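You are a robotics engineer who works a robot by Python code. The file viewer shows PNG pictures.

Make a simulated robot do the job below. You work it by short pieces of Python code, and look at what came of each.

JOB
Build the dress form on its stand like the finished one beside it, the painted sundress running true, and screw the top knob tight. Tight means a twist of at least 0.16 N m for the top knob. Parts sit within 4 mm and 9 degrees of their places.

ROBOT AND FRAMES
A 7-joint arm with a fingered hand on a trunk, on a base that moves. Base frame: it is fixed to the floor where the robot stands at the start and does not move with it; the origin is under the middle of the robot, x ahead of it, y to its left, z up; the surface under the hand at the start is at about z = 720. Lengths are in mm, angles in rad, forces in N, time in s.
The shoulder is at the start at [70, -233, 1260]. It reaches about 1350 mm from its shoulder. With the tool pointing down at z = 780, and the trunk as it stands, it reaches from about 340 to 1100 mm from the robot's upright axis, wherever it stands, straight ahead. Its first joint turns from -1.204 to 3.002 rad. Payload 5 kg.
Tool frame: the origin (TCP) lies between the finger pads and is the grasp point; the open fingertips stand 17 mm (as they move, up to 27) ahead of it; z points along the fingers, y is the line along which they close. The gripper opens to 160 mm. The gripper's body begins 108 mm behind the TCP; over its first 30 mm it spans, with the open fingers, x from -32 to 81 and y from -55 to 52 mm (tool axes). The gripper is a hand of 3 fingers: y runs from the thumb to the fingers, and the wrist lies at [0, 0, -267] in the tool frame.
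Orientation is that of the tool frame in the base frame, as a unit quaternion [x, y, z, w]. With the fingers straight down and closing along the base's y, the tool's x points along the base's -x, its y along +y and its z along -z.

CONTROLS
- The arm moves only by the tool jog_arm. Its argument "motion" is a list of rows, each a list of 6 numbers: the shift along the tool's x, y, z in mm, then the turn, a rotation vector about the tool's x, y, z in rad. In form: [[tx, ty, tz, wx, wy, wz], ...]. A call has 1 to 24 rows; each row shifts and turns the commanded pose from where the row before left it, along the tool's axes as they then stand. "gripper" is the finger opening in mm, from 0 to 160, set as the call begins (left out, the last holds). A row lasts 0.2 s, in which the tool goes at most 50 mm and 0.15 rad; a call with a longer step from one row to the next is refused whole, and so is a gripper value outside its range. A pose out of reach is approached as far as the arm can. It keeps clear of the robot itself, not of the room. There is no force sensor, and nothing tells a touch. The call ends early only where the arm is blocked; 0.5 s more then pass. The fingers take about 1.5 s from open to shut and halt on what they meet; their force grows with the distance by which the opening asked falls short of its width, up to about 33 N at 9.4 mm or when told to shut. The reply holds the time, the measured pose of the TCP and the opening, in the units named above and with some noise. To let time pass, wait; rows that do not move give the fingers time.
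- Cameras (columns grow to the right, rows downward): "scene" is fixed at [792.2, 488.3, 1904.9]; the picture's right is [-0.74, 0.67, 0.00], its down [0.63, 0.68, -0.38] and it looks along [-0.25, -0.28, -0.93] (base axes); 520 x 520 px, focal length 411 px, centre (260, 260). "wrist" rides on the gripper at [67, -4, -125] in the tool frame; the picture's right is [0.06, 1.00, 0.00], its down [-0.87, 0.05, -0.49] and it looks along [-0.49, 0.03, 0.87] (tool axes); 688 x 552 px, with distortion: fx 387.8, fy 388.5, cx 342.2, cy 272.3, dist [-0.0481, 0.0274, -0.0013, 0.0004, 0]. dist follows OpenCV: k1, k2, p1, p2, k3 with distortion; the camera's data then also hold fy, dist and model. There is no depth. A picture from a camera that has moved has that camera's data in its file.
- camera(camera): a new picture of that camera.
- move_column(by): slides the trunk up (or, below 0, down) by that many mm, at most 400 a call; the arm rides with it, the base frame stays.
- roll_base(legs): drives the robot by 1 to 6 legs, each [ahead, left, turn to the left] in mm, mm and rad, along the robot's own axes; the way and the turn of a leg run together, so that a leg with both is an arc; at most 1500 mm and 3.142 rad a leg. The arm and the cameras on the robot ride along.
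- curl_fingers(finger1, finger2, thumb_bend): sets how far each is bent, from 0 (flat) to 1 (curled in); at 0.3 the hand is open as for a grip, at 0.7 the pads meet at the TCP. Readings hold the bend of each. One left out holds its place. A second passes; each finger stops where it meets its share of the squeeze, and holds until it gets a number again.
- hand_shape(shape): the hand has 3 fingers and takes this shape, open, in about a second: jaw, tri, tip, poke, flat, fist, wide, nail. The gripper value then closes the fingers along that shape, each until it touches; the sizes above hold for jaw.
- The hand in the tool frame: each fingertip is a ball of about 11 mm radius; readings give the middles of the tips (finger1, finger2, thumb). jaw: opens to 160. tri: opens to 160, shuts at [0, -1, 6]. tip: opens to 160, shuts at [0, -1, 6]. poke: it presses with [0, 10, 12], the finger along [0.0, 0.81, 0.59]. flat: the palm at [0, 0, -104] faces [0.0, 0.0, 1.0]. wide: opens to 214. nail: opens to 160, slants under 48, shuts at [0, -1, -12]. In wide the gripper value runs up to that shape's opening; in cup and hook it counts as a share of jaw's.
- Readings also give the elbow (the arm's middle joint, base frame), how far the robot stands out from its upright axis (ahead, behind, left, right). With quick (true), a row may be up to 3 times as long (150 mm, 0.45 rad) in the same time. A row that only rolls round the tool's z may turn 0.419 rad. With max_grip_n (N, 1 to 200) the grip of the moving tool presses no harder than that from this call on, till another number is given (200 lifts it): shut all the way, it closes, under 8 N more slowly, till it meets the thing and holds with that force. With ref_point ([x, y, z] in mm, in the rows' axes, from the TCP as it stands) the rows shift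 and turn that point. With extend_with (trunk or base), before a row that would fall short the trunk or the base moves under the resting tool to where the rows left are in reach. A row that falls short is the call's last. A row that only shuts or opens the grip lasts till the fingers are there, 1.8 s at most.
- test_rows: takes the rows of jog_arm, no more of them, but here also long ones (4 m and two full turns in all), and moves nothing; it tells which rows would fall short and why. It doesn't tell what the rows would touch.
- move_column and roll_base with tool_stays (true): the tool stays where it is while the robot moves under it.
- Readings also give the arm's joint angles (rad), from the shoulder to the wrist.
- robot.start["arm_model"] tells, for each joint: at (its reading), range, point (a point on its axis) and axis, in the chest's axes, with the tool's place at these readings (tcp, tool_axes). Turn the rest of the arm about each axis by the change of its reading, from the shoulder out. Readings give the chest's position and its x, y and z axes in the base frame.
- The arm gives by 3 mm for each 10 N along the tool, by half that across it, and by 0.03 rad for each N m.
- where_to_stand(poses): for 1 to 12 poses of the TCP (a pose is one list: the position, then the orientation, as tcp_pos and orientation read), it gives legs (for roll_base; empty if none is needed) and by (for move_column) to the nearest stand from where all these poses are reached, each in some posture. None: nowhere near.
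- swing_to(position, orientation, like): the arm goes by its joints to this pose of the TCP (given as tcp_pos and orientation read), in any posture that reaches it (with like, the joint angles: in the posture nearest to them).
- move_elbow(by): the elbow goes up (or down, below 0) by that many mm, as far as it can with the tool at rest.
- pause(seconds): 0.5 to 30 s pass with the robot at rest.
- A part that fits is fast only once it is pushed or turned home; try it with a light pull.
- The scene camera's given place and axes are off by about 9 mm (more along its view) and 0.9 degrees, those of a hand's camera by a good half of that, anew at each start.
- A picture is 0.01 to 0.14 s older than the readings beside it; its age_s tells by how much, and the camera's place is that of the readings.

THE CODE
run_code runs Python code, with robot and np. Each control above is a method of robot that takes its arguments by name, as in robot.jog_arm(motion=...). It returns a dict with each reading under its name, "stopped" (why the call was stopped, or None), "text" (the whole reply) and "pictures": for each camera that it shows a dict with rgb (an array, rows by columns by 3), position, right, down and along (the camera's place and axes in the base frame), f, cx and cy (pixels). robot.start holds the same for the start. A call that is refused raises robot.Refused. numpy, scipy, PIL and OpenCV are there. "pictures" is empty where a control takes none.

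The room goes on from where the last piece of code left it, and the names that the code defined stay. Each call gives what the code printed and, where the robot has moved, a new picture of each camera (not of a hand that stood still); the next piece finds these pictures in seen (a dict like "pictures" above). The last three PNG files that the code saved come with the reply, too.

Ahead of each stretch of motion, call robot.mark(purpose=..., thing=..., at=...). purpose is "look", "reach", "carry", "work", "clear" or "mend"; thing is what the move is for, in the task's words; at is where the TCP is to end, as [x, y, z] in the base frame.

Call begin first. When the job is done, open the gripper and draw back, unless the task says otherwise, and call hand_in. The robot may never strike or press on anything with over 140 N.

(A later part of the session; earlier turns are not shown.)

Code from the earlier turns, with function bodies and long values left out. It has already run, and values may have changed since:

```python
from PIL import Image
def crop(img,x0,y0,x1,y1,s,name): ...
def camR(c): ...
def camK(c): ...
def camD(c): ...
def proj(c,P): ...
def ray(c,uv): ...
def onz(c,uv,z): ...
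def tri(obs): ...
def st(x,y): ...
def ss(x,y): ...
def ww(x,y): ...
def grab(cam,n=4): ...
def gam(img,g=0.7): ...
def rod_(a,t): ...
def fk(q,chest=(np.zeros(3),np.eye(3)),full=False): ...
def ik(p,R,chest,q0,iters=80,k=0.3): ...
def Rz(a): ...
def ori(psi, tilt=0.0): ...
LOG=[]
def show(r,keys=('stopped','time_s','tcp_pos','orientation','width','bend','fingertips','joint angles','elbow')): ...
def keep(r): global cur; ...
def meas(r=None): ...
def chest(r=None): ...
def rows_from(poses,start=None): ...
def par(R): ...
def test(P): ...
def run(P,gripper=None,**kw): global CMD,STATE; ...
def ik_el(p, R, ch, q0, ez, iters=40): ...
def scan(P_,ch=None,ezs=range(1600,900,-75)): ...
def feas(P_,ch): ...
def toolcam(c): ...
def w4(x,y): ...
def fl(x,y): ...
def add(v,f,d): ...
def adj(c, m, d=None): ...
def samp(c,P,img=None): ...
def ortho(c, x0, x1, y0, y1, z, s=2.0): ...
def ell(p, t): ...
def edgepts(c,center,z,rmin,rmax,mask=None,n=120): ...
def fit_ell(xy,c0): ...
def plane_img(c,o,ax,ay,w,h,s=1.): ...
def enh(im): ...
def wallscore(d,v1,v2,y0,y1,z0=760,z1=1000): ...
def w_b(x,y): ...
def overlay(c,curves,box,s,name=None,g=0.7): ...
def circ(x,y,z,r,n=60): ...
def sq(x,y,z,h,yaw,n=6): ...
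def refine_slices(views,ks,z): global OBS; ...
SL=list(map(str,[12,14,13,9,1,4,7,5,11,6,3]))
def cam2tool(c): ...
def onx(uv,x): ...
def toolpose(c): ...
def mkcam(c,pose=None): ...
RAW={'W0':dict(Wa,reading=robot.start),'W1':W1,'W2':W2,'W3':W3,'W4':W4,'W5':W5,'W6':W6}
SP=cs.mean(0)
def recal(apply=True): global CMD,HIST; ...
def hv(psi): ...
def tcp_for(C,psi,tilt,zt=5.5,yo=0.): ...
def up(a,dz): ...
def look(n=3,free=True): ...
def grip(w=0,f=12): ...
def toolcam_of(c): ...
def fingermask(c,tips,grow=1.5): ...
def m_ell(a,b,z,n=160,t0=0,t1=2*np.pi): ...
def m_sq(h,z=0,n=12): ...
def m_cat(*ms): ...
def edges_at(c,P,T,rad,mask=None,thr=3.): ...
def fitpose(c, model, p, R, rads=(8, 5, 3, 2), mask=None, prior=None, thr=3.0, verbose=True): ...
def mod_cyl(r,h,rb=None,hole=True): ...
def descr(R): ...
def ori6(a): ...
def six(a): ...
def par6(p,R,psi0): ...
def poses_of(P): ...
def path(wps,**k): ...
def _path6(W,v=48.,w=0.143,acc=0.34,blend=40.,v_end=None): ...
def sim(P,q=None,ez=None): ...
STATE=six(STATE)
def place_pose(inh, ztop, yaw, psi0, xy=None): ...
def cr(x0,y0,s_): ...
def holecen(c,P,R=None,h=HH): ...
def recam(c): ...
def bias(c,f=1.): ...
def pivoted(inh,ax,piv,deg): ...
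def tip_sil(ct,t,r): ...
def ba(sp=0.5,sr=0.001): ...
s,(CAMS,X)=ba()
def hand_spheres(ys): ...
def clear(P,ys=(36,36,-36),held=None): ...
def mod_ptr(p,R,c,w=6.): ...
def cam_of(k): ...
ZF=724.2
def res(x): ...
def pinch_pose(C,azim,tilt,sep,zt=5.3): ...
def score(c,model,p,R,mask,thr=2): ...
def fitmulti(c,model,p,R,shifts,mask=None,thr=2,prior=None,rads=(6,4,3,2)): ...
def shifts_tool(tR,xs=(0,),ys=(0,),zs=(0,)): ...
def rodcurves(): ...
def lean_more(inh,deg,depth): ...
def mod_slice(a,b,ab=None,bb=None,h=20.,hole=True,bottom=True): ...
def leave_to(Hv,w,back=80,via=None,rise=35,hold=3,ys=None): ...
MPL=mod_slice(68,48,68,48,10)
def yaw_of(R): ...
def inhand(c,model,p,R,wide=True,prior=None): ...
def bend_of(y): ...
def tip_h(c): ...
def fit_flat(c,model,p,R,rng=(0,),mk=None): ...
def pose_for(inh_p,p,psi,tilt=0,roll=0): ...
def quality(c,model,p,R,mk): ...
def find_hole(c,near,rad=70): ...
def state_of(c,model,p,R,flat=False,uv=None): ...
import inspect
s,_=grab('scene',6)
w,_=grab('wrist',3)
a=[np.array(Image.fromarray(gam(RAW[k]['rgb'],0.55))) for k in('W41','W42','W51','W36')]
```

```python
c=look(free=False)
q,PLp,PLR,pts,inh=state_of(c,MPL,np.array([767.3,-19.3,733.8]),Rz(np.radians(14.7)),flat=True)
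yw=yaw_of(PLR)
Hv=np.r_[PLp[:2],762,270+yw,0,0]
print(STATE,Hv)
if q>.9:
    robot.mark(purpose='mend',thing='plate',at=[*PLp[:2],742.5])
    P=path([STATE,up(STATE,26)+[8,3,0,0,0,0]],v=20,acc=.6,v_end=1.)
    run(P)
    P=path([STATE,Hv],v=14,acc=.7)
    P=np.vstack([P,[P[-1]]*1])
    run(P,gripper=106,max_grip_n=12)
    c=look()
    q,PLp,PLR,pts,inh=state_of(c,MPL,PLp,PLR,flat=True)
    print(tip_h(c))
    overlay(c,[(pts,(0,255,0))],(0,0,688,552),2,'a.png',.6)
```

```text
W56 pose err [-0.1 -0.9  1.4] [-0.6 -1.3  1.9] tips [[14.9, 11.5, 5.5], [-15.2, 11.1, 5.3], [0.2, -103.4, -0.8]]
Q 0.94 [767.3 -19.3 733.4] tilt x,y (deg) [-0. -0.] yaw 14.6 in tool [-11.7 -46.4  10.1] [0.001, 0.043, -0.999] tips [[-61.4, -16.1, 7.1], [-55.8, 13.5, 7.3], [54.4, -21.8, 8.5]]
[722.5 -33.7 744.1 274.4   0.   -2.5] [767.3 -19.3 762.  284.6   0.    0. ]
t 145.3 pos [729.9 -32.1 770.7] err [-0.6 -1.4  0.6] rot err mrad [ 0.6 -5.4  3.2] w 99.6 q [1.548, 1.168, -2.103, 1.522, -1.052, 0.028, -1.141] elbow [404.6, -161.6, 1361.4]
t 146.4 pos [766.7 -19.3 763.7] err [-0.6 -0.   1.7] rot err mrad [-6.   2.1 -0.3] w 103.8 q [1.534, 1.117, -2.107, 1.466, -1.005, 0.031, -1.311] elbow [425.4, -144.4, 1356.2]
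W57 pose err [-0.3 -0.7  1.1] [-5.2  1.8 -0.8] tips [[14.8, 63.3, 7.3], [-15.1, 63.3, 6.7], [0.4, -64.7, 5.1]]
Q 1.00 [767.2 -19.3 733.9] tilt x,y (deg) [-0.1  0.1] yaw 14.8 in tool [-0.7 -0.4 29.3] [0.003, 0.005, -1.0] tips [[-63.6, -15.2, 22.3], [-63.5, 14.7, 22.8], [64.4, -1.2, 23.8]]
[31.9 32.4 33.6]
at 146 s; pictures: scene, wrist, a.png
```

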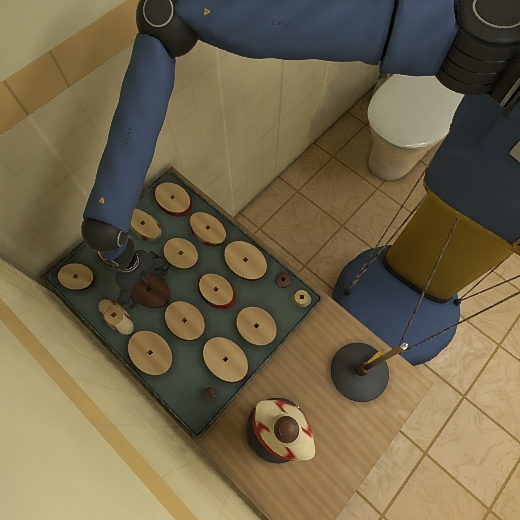

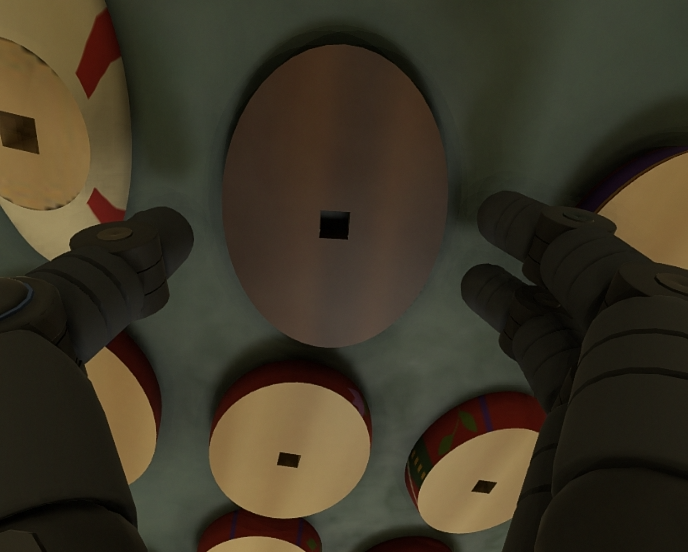

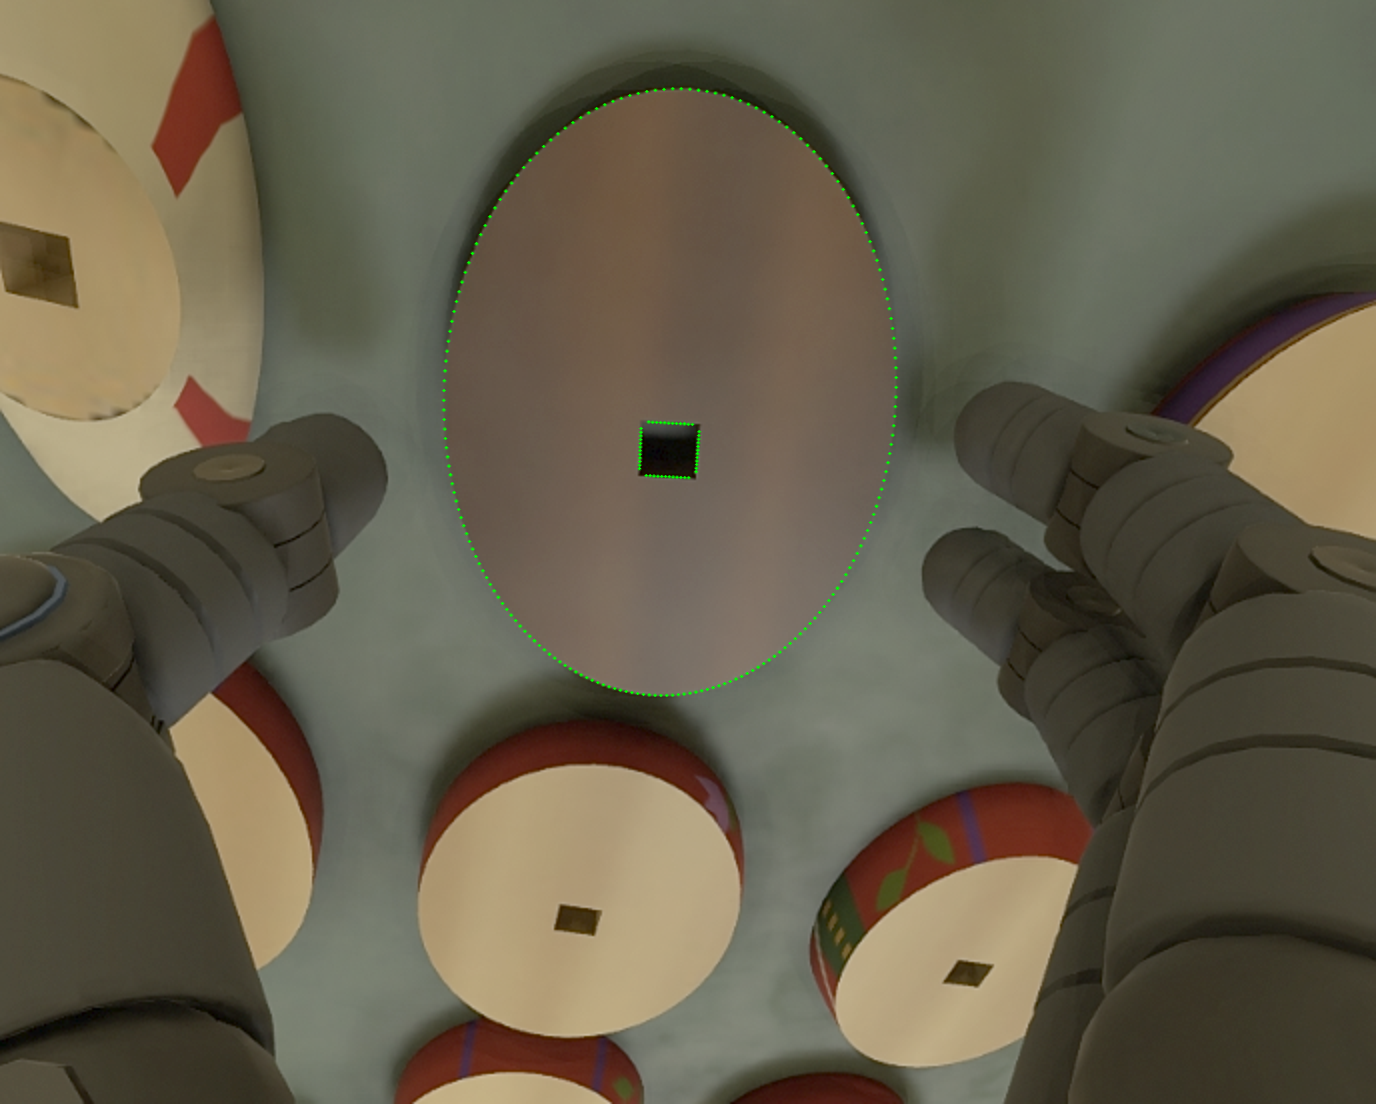

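```python
robot.mark(purpose='reach',thing='plate',at=[767.3,-19.3,742.0])
G=STATE+[0.2,0.5,-21,0,0,0]
run(np.array([STATE+(G-STATE)*f for f in(.4,.75,.93,1.)]))
c=look(free=False);print(tip_h(c))
q,PLp,PLR,pts,inh=state_of(c,MPL,PLp,PLR,flat=True)
```

```text
t 147.4 pos [767.8 -19.9 741.9] err [ 0.3 -1.1  0.9] rot err mrad [-6.   2.1 -1.8] w 103.8 q [1.499, 1.103, -2.105, 1.442, -0.976, 0.031, -1.314] elbow [435.5, -141.7, 1349.0]
W58 pose err [-0.1 -0.6  1.3] [-4.9  1.7 -1.8] tips [[14.8, 63.3, 7.3], [-15.1, 63.3, 6.7], [0.4, -64.7, 5.1]]
[11.  11.5 12.8]
Q 1.00 [767.5 -18.6 733.6] tilt x,y (deg) [-0.2  0.1] yaw 14.9 in tool [-0.7 -0.3  8.7] [0.002, 0.006, -1.0] tips [[-63.7, -15.1, 1.9], [-63.5, 14.8, 2.4], [64.4, -1.5, 3.2]]
at 147 s; pictures: scene, wrist
```

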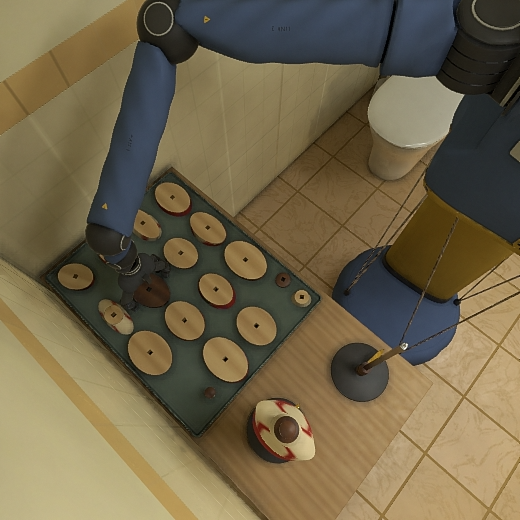

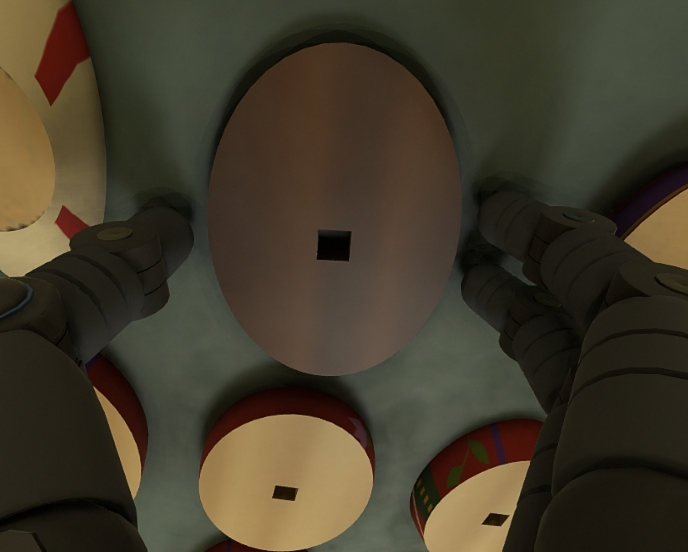

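```python
grip(80,12)
c=look(free=False);print(tip_h(c))
q,PLp,PLR,pts,inh=state_of(c,MPL,PLp,PLR)
```

```text
t 148.5 w 88.9 tips [[14.7, 55.4, 6.1], [-14.3, 54.9, 5.7], [-0.3, -56.1, 4.5]] bend [0.48, 0.48, 0.48] None
W59 pose err [ 0.5 -1.   2.9] [-2.8 -0.7 -2.3] tips [[14.7, 55.4, 6.1], [-14.3, 54.9, 5.7], [-0.3, -56.1, 4.5]]
[13.6 14.  15.2]
Q 0.99 [767.2 -19.2 734.6] tilt x,y (deg) [-0.1 -0. ] yaw 15.3 in tool [-0.8  0.5  9.3] [0.003, 0.002, -1.0] tips [[-55.1, -14.7, 3.3], [-54.2, 14.3, 3.6], [56.6, -1.2, 4.7]]
at 148 s; pictures: scene, wrist
```

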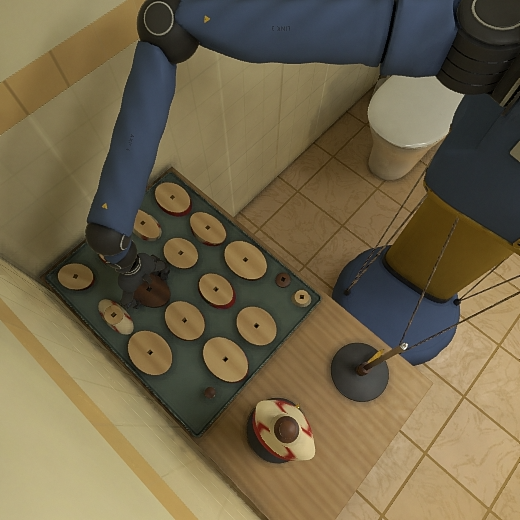

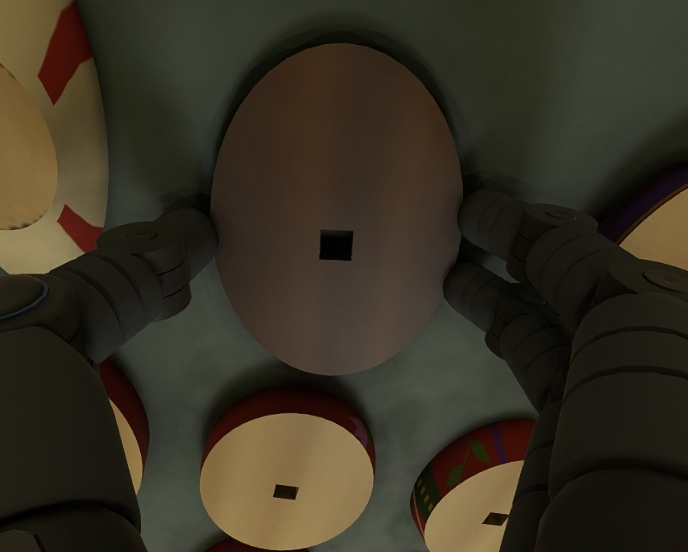

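```python
I0=inh
robot.mark(purpose='carry',thing='plate',at=[767.3,-19.3,755.0])
run(np.array([up(STATE,d) for d in(1.5,3.5,6,9,12)]))
c=look(free=False);print(tip_h(c))
q,PLp,PLR,pts,inh=state_of(c,MPL,c['tool'][0]+c['tool'][1]@I0[0],PLR)
```

```text
t 149.8 pos [767.3 -20.3 754.2] err [-0.2 -1.5  1.2] rot err mrad [-4.  -1.9 -1.8] w 79.9 q [1.52, 1.11, -2.114, 1.456, -0.983, 0.031, -1.309] elbow [429.5, -145.4, 1354.7]
W60 pose err [-0.4 -1.1  1.6] [-2.1 -2.2 -2.5] tips [[15.3, 49.4, 6.0], [-15.0, 49.7, 6.3], [-0.3, -52.6, 5.5]]
[24.3 23.9 25. ]
Q 1.00 [770.9 -17.2 733.8] tilt x,y (deg) [0.1 0. ] yaw 15.7 in tool [-1.7 -4.4 20.8] [0.003, -0.003, -1.0] tips [[-54.2, -15.8, 14.7], [-53.8, 14.5, 14.3], [48.1, -2.4, 15.5]]
at 150 s; pictures: scene, wrist
```

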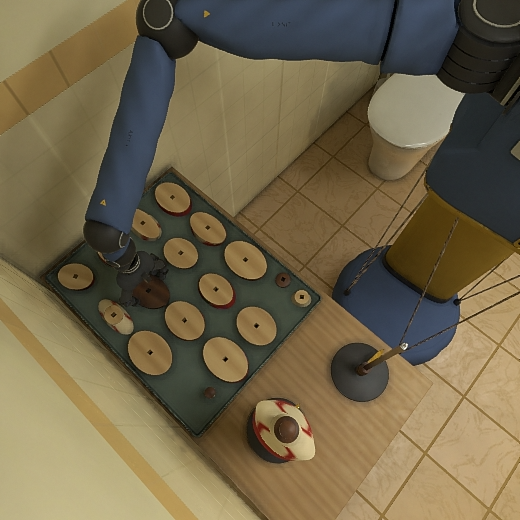

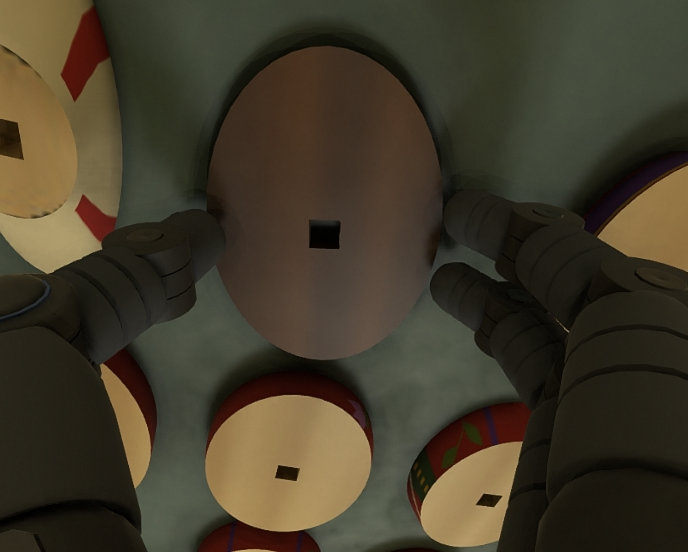

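```python
c42=cam_of('W42')
cur_save=cur
mk=fingermask(c42,RAW['W42']['reading']['fingertips'],0)
p,R,pts=fitpose(c42,MPL,np.array([766,-15.4,733.8]),Rz(np.radians(5)),rads=(14,10,6,4,3,2),mask=mk,thr=2,prior=[8,8,.7,.003,.003,.15])
print(p,descr(R))
def ellw(p,R,a,b,z): P,_=m_ell(a,b,z,120);return P@R.T+p
im1=overlay(c42,[],(170,0,490,130),4,None,.5)
im2=overlay(c42,[(ellw(p,R,68,48,0),(0,255,0)),(ellw(p,R,68,48,-9.6),(255,255,0))],(170,0,490,130),4,None,.5)
Image.fromarray(np.vstack([im1,im2])).save('a.png')
a=[np.array(Image.fromarray(gam(RAW[k]['rgb'],0.45)[150:360,60:640]).resize((1392,504),Image.BICUBIC)) for k in('W58','W59','W60')]
Image.fromarray(np.vstack(a)).save('b.png')
for l in LOG[:40]:
    print(l.get('time_s'),l.get('tcp_pos'),l.get('shape'),l.get('width'),l.get('fingertips'))
```

```text
fit n 270 med 0.14 inl 0.96 sd [0.  0.  0.  0.  0.1 0.1]
[765.6 -15.8 734.1] tilt x,y (deg) [-0.  0.] yaw 0.9
2.2 [522.1, 401.9, 1195.9] jaw 159.6 [[14.7, 90.7, 5.3], [-16.0, 90.2, 7.0], [0.2, -91.8, 4.5]]
11.1 [522.8, 398.7, 1195.7] jaw 159.6 [[14.7, 90.7, 5.3], [-16.0, 90.2, 7.0], [0.2, -91.8, 4.5]]
12.7 [511.9, 492.9, 1196.8] jaw 159.7 [[14.7, 90.7, 5.3], [-16.0, 90.2, 7.0], [0.2, -91.8, 4.5]]
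16.1 [609.7, 320.7, 850.6] jaw 159.7 [[14.7, 90.7, 5.3], [-16.0, 90.2, 7.0], [0.2, -91.8, 4.5]]
19.0 [515.7, -109.8, 857.0] jaw 159.7 [[14.7, 90.7, 5.3], [-16.0, 90.2, 7.0], [0.2, -91.8, 4.5]]
20.9 [480.5, 169.6, 834.8] jaw 159.7 [[14.7, 90.7, 5.3], [-16.0, 90.2, 7.0], [0.2, -91.8, 4.5]]
23.6 [511.4, 216.3, 799.4] jaw 43.1 [[15.0, 31.1, 5.5], [-14.9, 30.8, 5.9], [0.4, -32.2, 5.1]]
26.6 [534.1, 279.3, 796.5] jaw 43.6 [[15.2, 32.0, 6.2], [-14.9, 31.9, 6.6], [0.3, -33.0, 5.1]]
27.8 [534.7, 279.5, 749.6] jaw 43.8 [[15.0, 31.8, 4.9], [-14.9, 31.9, 6.6], [0.3, -33.0, 5.1]]
29.3 [533.0, 281.1, 750.7] jaw 16.6 [[14.9, 27.8, 6.8], [-15.5, 16.1, 6.6], [-0.5, -18.1, 4.7]]
30.5 [533.5, 279.4, 797.3] jaw 16.6 [[15.4, 27.2, 5.4], [-15.6, 12.8, 5.4], [0.4, -15.9, 4.3]]
34.6 [484.5, 575.9, 1160.6] jaw 16.2 [[15.4, 27.2, 5.4], [-14.7, 12.5, 6.1], [0.4, -15.9, 4.3]]
37.0 [482.5, 576.9, 1106.9] jaw 15.3 [[15.4, 27.2, 5.4], [-14.4, 13.9, 6.3], [0.5, -16.5, 5.1]]
37.9 [482.6, 577.0, 1107.0] fingers 30.3 [[15.4, 27.2, 5.4], [-15.4, 23.2, 5.1], [0.5, -16.5, 5.1]]
39.4 [484.1, 574.9, 1045.8] fingers 30.3 [[15.4, 27.2, 5.4], [-14.7, 24.0, 5.5], [0.5, -16.5, 5.1]]
42.5 [484.4, 574.1, 762.9] fingers 30.7 [[15.4, 27.2, 5.4], [-14.9, 26.8, 4.7], [0.5, -16.5, 5.1]]
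44.0 [485.6, 574.0, 760.4] jaw 57.3 [[15.1, 45.0, 7.6], [-14.7, 36.2, 5.8], [0.1, -39.0, 5.5]]
49.1 [864.2, 292.6, 783.1] jaw 49.0 [[15.5, 34.9, 7.0], [-14.8, 35.0, 5.8], [0.4, -37.3, 5.3]]
50.0 [864.8, 293.4, 783.9] fingers 34.7 [[14.2, 22.9, 6.2], [-15.0, 46.1, 6.0], [0.2, -24.1, 5.2]]
51.5 [865.6, 292.6, 743.9] fingers 33.4 [[14.2, 22.9, 6.2], [-15.0, 46.1, 6.0], [0.2, -22.6, 4.6]]
52.8 [866.0, 292.9, 743.5] fingers 6.2 [[14.9, 8.8, 3.8], [-15.0, 46.1, 6.0], [1.0, -6.7, 1.6]]
54.1 [865.8, 292.6, 747.3] fingers 31.3 [[14.6, 21.8, 4.9], [-15.0, 46.1, 6.0], [-0.9, -23.6, 5.7]]
54.9 [865.0, 291.4, 742.3] fingers 30.2 [[14.6, 21.8, 4.9], [-15.0, 46.1, 6.0], [0.5, -21.9, 2.6]]
56.3 [858.3, 293.6, 786.6] fingers 32.5 [[15.3, 19.6, 5.7], [-15.0, 46.1, 6.0], [0.2, -24.9, 4.4]]
57.2 [858.5, 293.9, 786.5] nail 159.8 [[14.7, 88.2, 6.7], [-14.5, 90.0, 6.7], [0.5, -87.7, 5.2]]
60.1 [858.5, 293.8, 786.4] nail 25.7 [[14.4, 22.7, -11.8], [-14.9, 22.8, -11.3], [-0.9, -25.0, -12.7]]
61.9 [865.0, 296.8, 725.6] nail 26.1 [[14.4, 22.7, -11.8], [-14.9, 23.4, -11.6], [-0.9, -25.0, -12.7]]
62.7 [863.8, 296.9, 723.2] nail 26.3 [[14.6, 23.9, -12.1], [-14.9, 23.4, -11.6], [-0.9, -25.0, -12.7]]
64.5 [863.6, 296.5, 722.7] nail 11.9 [[15.1, 10.7, -12.0], [-14.7, 20.9, -11.8], [-0.3, -18.2, -13.7]]
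66.3 [864.6, 296.1, 780.9] nail 7.7 [[14.9, 8.8, -11.4], [-15.0, 16.4, -11.5], [-0.3, -18.2, -13.7]]
68.0 [873.9, 294.3, 730.1] nail 0.0 [[15.2, 6.0, -12.2], [-15.1, 12.1, -11.6], [-0.9, -10.1, -14.1]]
69.1 [874.9, 296.1, 729.0] nail 29.6 [[14.5, 24.6, -11.6], [-14.2, 24.0, -12.0], [-0.7, -26.4, -12.4]]
70.1 [863.3, 289.8, 722.7] nail 28.5 [[14.5, 24.6, -11.6], [-14.9, 24.2, -10.6], [-0.7, -26.4, -12.4]]
71.4 [863.2, 289.9, 722.8] nail 9.4 [[14.9, 9.4, -12.2], [-15.2, 16.6, -11.6], [0.0, -20.2, -12.7]]
72.4 [862.4, 291.7, 737.4] nail 4.6 [[15.1, 9.5, -11.7], [-15.3, 10.9, -13.7], [-0.2, -17.5, -12.8]]
73.1 [863.4, 291.9, 727.7] nail 2.5 [[15.5, 10.8, -11.0], [-14.6, 10.1, -14.1], [0.8, -16.1, -12.1]]
74.6 [863.6, 291.7, 727.2] nail 36.4 [[14.7, 29.3, -10.5], [-15.3, 29.0, -10.7], [0.0, -29.9, -13.6]]
76.0 [883.0, 292.7, 723.1] nail 36.9 [[14.7, 29.3, -10.5], [-15.2, 28.9, -12.1], [0.0, -29.9, -13.6]]
77.5 [883.2, 292.9, 722.8] nail 12.5 [[15.4, 9.9, -10.9], [-15.1, 18.2, -11.9], [-0.4, -22.8, -12.7]]
78.8 [882.9, 292.0, 747.7] nail 3.6 [[14.8, 7.4, -11.6], [-15.2, 13.7, -11.1], [-0.2, -15.1, -13.9]]
at 150 s; pictures: a.png, b.png
```

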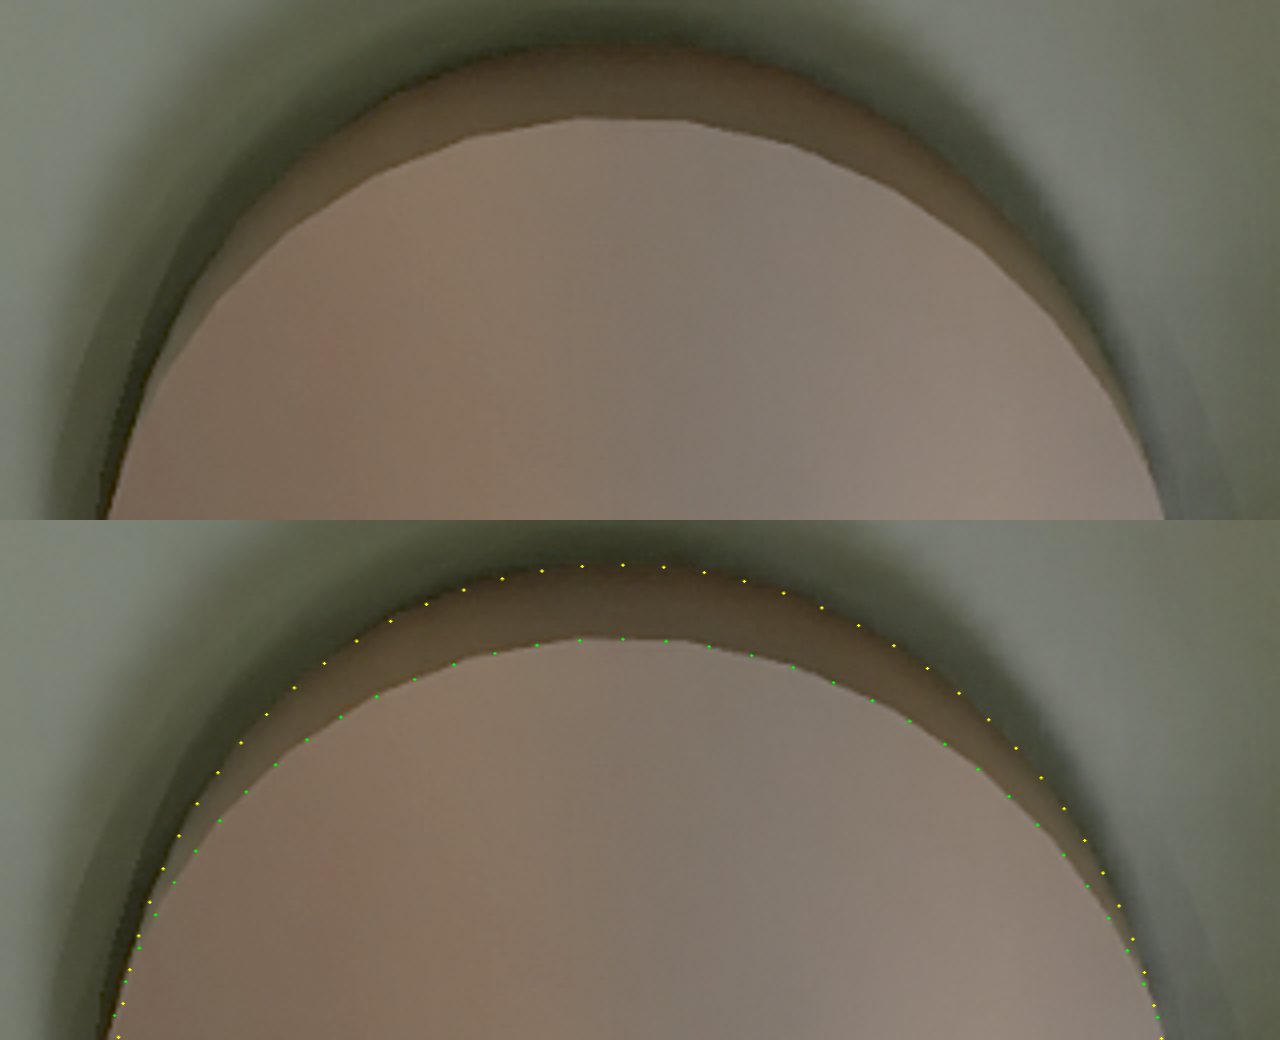

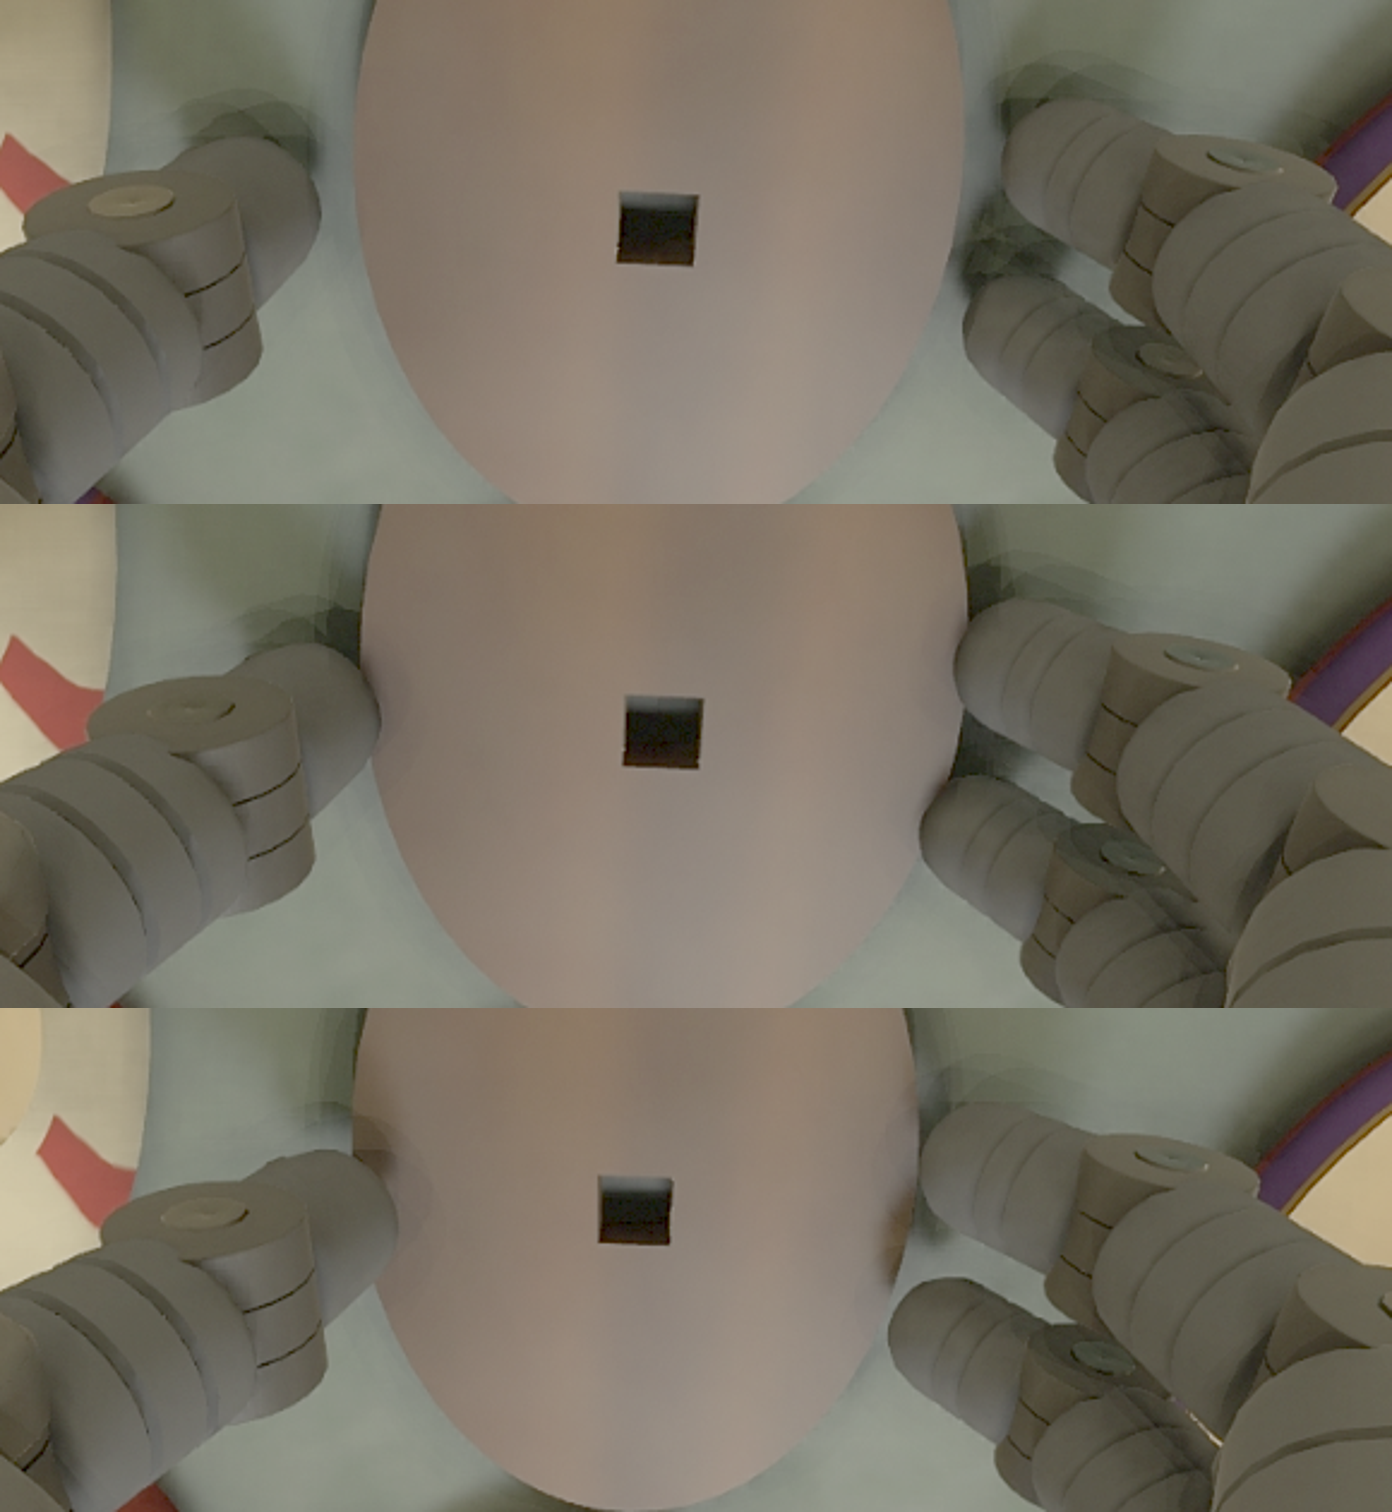

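```python
print('spacer',SP if not callable(SP) else '')
robot.mark(purpose='mend',thing='plate',at=[*PLp[:2],740.5])
yw=yaw_of(PLR)
Hv=np.r_[PLp[0]+.4,PLp[1]+.9,STATE[2],270+yw,0,-.3]
run(np.array([STATE+(Hv-STATE)*f for f in(.3,.7,1,1)]),gripper=100,max_grip_n=7)
c=look();q,PLp,PLR,pts,inh=state_of(c,MPL,PLp,PLR,flat=True)
print(cur['width'],cur['fingertips'])
if q>.9 and abs(inh[0][1]+.5)<1.6 and cur['width']>98:
    G=STATE.copy();G[2]=738.7
    run(np.array([STATE+(G-STATE)*f for f in(.45,.75,.92,1.)]))
    c=look(free=False);print(tip_h(c))
    q,PLp,PLR,pts,inh=state_of(c,MPL,PLp,PLR,flat=True)
```

```text
spacer [536.1 281.6 750.4]
t 150.8 pos [772.  -17.4 754.5] err [ 0.7 -1.1  1.5] rot err mrad [ 1.4 -5.  -0.9] w 97.0 q [1.52, 1.101, -2.112, 1.447, -0.984, 0.038, -1.326] elbow [434.6, -140.7, 1352.1]
W61 pose err [-0.1 -1.2  1.5] [ 0.4 -4.8 -2.1] tips [[14.9, 59.9, 6.1], [-14.6, 60.5, 6.5], [0.4, -61.1, 5.0]]
Q 1.00 [771.  -17.8 733.4] tilt x,y (deg) [-0.  0.] yaw 15.9 in tool [ 0.3  0.3 21.1] [0.0, 0.001, -1.0] tips [[-59.7, -14.4, 15.0], [-60.1, 15.1, 14.6], [61.4, -0.4, 16.0]]
97.0 [[14.9, 59.9, 6.1], [-14.6, 60.5, 6.5], [0.4, -61.1, 5.0]]
at 151 s; pictures: scene, wrist
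```

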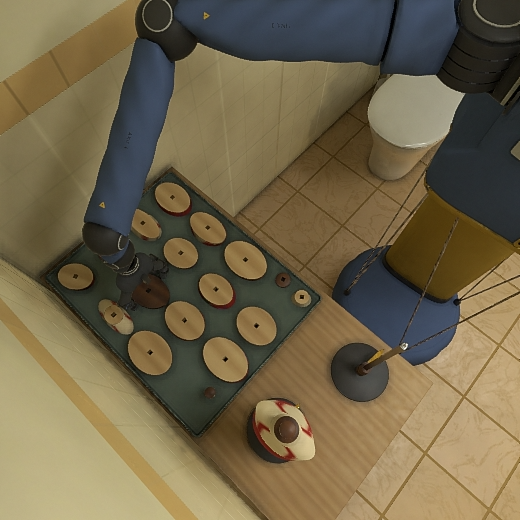

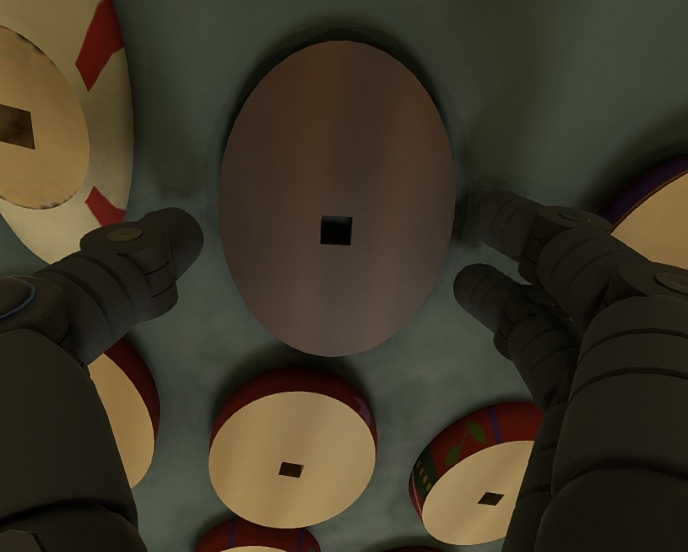

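```python
robot.mark(purpose='reach',thing='plate',at=[*PLp[:2],740.5])
G=STATE.copy();G[2]=738.7
run(np.array([STATE+(G-STATE)*f for f in(.45,.75,.92,1.)]))
c=look(free=False);print(tip_h(c))
q,PLp,PLR,pts,inh=state_of(c,MPL,PLp,PLR,flat=True)
```

```text
t 152.0 pos [770.6 -17.1 742.1] err [-0.7 -0.8  3.4] rot err mrad [ 1.8  2.2 -3.7] w 98.9 q [1.497, 1.086, -2.112, 1.424, -0.972, 0.045, -1.33] elbow [440.1, -136.8, 1347.7]
W62 pose err [ 0.5 -0.8  3.7] [ 0.7  2.7 -4.2] tips [[14.7, 60.8, 5.9], [-14.6, 60.5, 6.5], [0.4, -61.1, 5.0]]
[12.8 12.2 12.8]
Q 1.00 [771.4 -17.6 734.4] tilt x,y (deg) [-0.1 -0.1] yaw 15.8 in tool [0.3 0.5 8.1] [-0.001, 0.01, -1.0] tips [[-60.4, -14.0, 2.8], [-59.9, 15.3, 2.2], [61.6, -0.5, 2.5]]
at 152 s; pictures: scene, wrist
```

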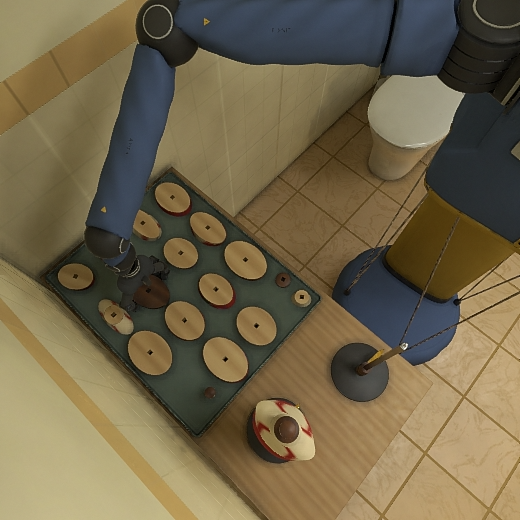

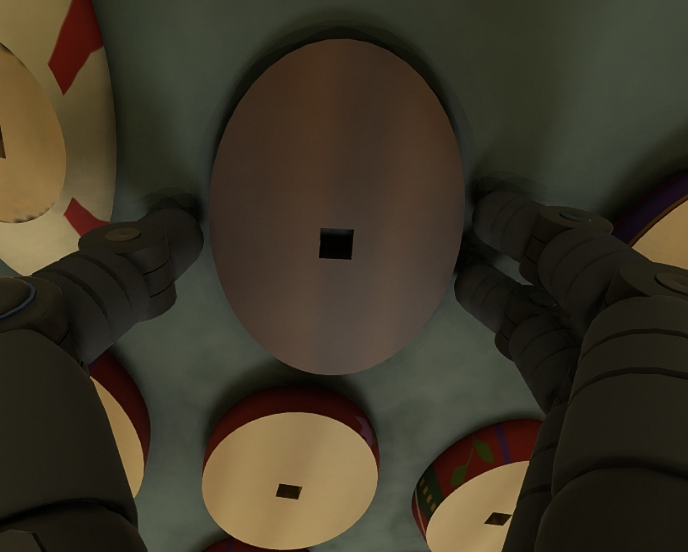

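```python
grip(82,7)
c=look(free=False);print(tip_h(c))
q,PLp,PLR,pts,inh=state_of(c,MPL,PLp,PLR,flat=True)
a=[np.array(Image.fromarray(gam(RAW[k]['rgb'],0.45)[150:360,60:640]).resize((1392,504),Image.BICUBIC)) for k in('W62',c['name'])]
Image.fromarray(np.vstack(a)).save('b.png')
```

```text
t 152.9 w 92.6 tips [[15.3, 56.6, 6.2], [-14.7, 55.6, 6.1], [-0.6, -59.1, 5.0]] bend [0.47, 0.47, 0.47] None
W63 pose err [-0.1 -1.4  2.8] [-0.5  1.4 -3.7] tips [[15.3, 56.6, 6.2], [-14.7, 55.6, 6.1], [-0.6, -59.1, 5.0]]
[11.5 11.6 11.9]
Q 1.00 [771.3 -17.9 733.7] tilt x,y (deg) [-0.2 -0. ] yaw 15.7 in tool [ 0.2 -0.   7.9] [-0.0, 0.011, -1.0] tips [[-56.6, -14.9, 2.3], [-55.5, 15.1, 2.4], [59.1, 0.6, 2.2]]
at 153 s; pictures: scene, wrist, b.png
```

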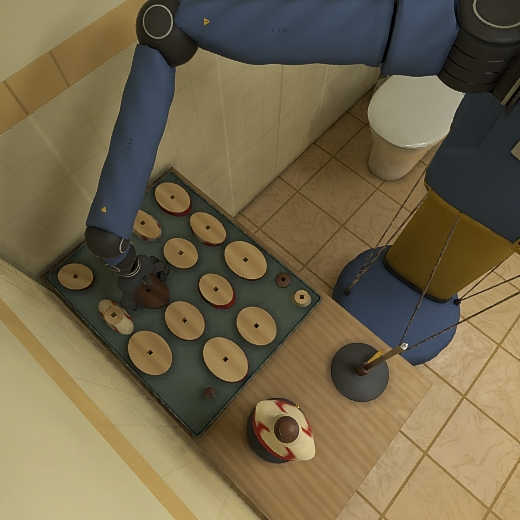

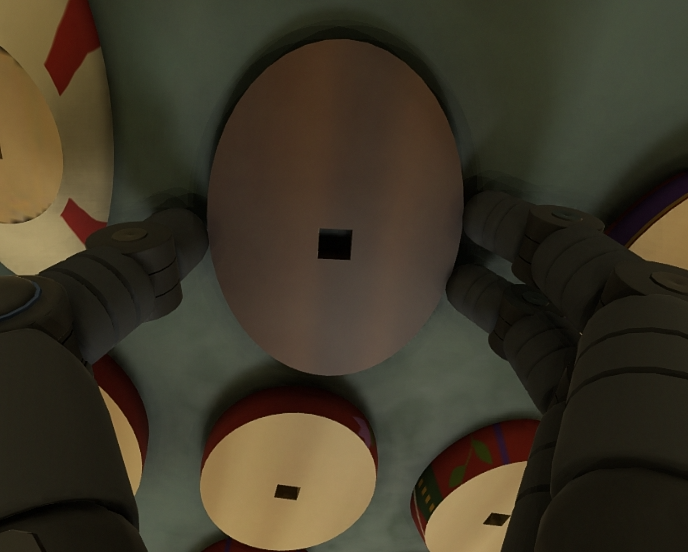

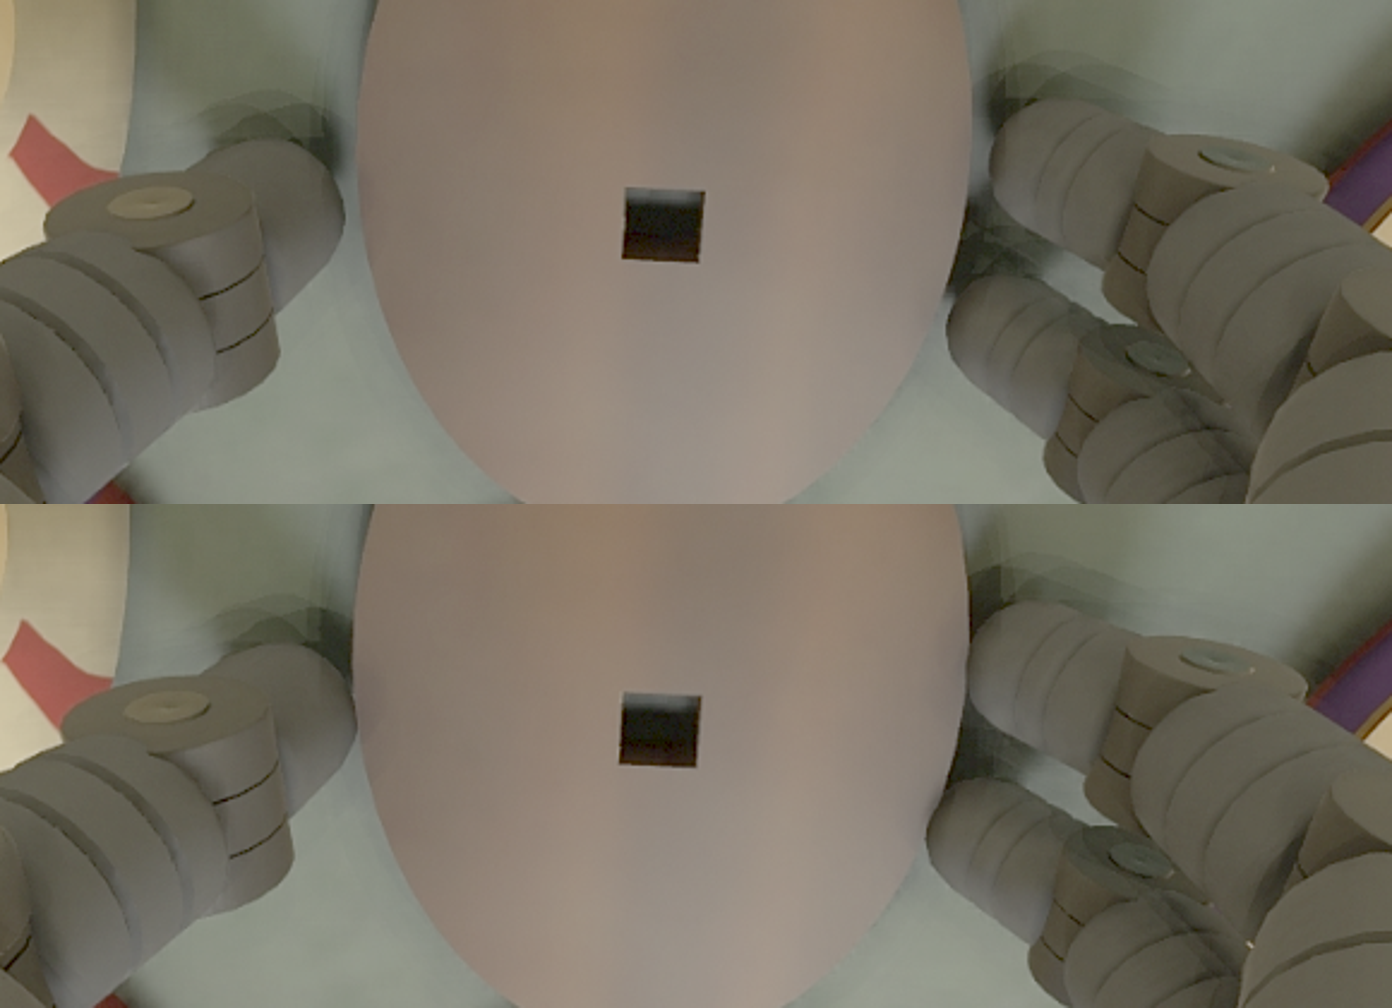

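```python
I0=inh
robot.mark(purpose='carry',thing='plate',at=[771.3,-17.9,752.0])
run(np.array([up(STATE,d) for d in(.7,1.2,1.6,2.,2.6,3.6,5.5,8.5,12)]))
c=look(free=False);print(tip_h(c))
q,PLp,PLR,pts,inh=state_of(c,MPL,c['tool'][0]+c['tool'][1]@I0[0],PLR)
```

```text
t 155.2 pos [771.5 -16.4 751.4] err [ 0.2 -0.1  0.7] rot err mrad [-0.2 -3.8 -3.7] w 80.0 q [1.511, 1.1, -2.107, 1.443, -0.983, 0.037, -1.328] elbow [431.1, -139.7, 1352.9]
W64 pose err [ 0.5 -0.1  1.7] [ 0.3 -4.5 -2.8] tips [[15.8, 49.4, 6.7], [-14.5, 49.7, 6.7], [-0.6, -51.7, 5.2]]
[21.5 21.5 22.9]
Q 0.98 [776.2 -16.3 734.4] tilt x,y (deg) [-0.2 -0. ] yaw 15.5 in tool [ 1.  -4.3 17.9] [0.0, 0.005, -1.0] tips [[-53.6, -14.8, 11.5], [-53.9, 15.5, 11.5], [47.5, 1.7, 12.5]]
at 155 s; pictures: scene, wrist
```

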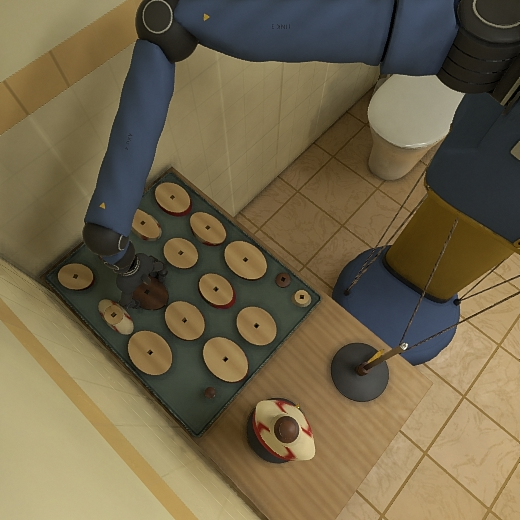

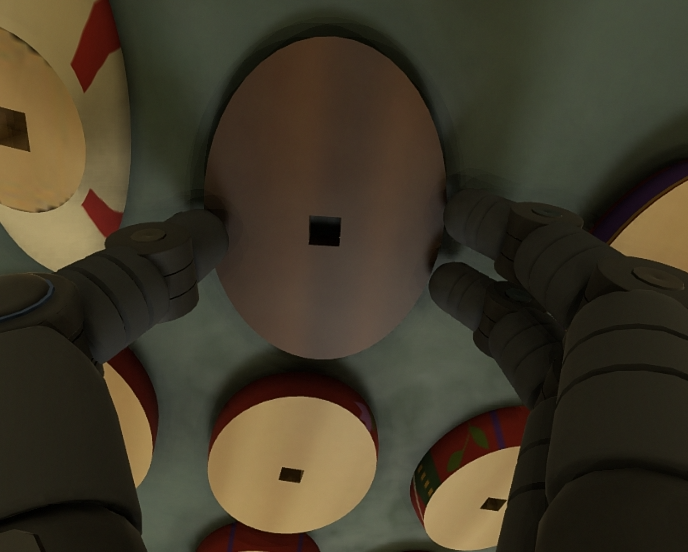

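```python
a=[np.array(Image.fromarray(gam(RAW[k]['rgb'],0.55))) for k in('W43','W46','W47','W48')]
Image.fromarray(np.vstack([np.hstack(a[:2]),np.hstack(a[2:])])).save('a.png')
a=[np.array(Image.fromarray(gam(RAW[k]['rgb'],0.45)[130:400,200:500]).resize((690,621),Image.BICUBIC)) for k in('W29','W31','W33','W35')]
Image.fromarray(np.vstack([np.hstack(a[:2]),np.hstack(a[2:])])).save('b.png')
print(robot.start['text'][:3000] if 'text' in robot.start else robot.start.keys())
print([ (k,type(v)) for k,v in robot.start.items()])
```

```text
time_s: 0.0
tcp_pos: [522.7, 402.5, 1066.7]
orientation: [0.0, 1.0, 0.0, 0.0]
width: 159.6
shape: jaw
bend: [0.3, 0.3, 0.3]
fingertips: [[14.9, 89.9, 7.3], [-14.7, 89.8, 7.4], [0.2, -91.8, 4.5]]
joint angles: [1.951, -0.309, -1.574, 1.536, -1.461, 0.363, 1.862]
elbow: [555.8, -27.3, 1455.0]
trunk travel left (down, up): [-650.0, 290.0]
robot x, y, heading: [-2.3, 3.5, 0.001]
stands out: [652.0, 280.0, 504.0, 320.0]
chest position: [4.8, 0.5, 1258.8]
chest axes: [[1.0, 0.0, -0.0042], [0.0, 1.0, -0.0004], [0.0042, 0.0004, 1.0]]
[('stopped', <class 'NoneType'>), ('text', <class 'str'>), ('time_s', <class 'float'>), ('tcp_pos', <class 'list'>), ('orientation', <class 'list'>), ('width', <class 'float'>), ('shape', <class 'str'>), ('bend', <class 'list'>), ('fingertips', <class 'list'>), ('joint angles', <class 'list'>), ('elbow', <class 'list'>), ('trunk travel left (down, up)', <class 'list'>), ('robot x, y, heading', <class 'list'>), ('stands out', <class 'list'>), ('chest position', <class 'list'>), ('chest axes', <class 'list'>), ('pictures', <class 'dict'>), ('arm_model', <class 'dict'>)]
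at 155 s; pictures: a.png, b.png
```

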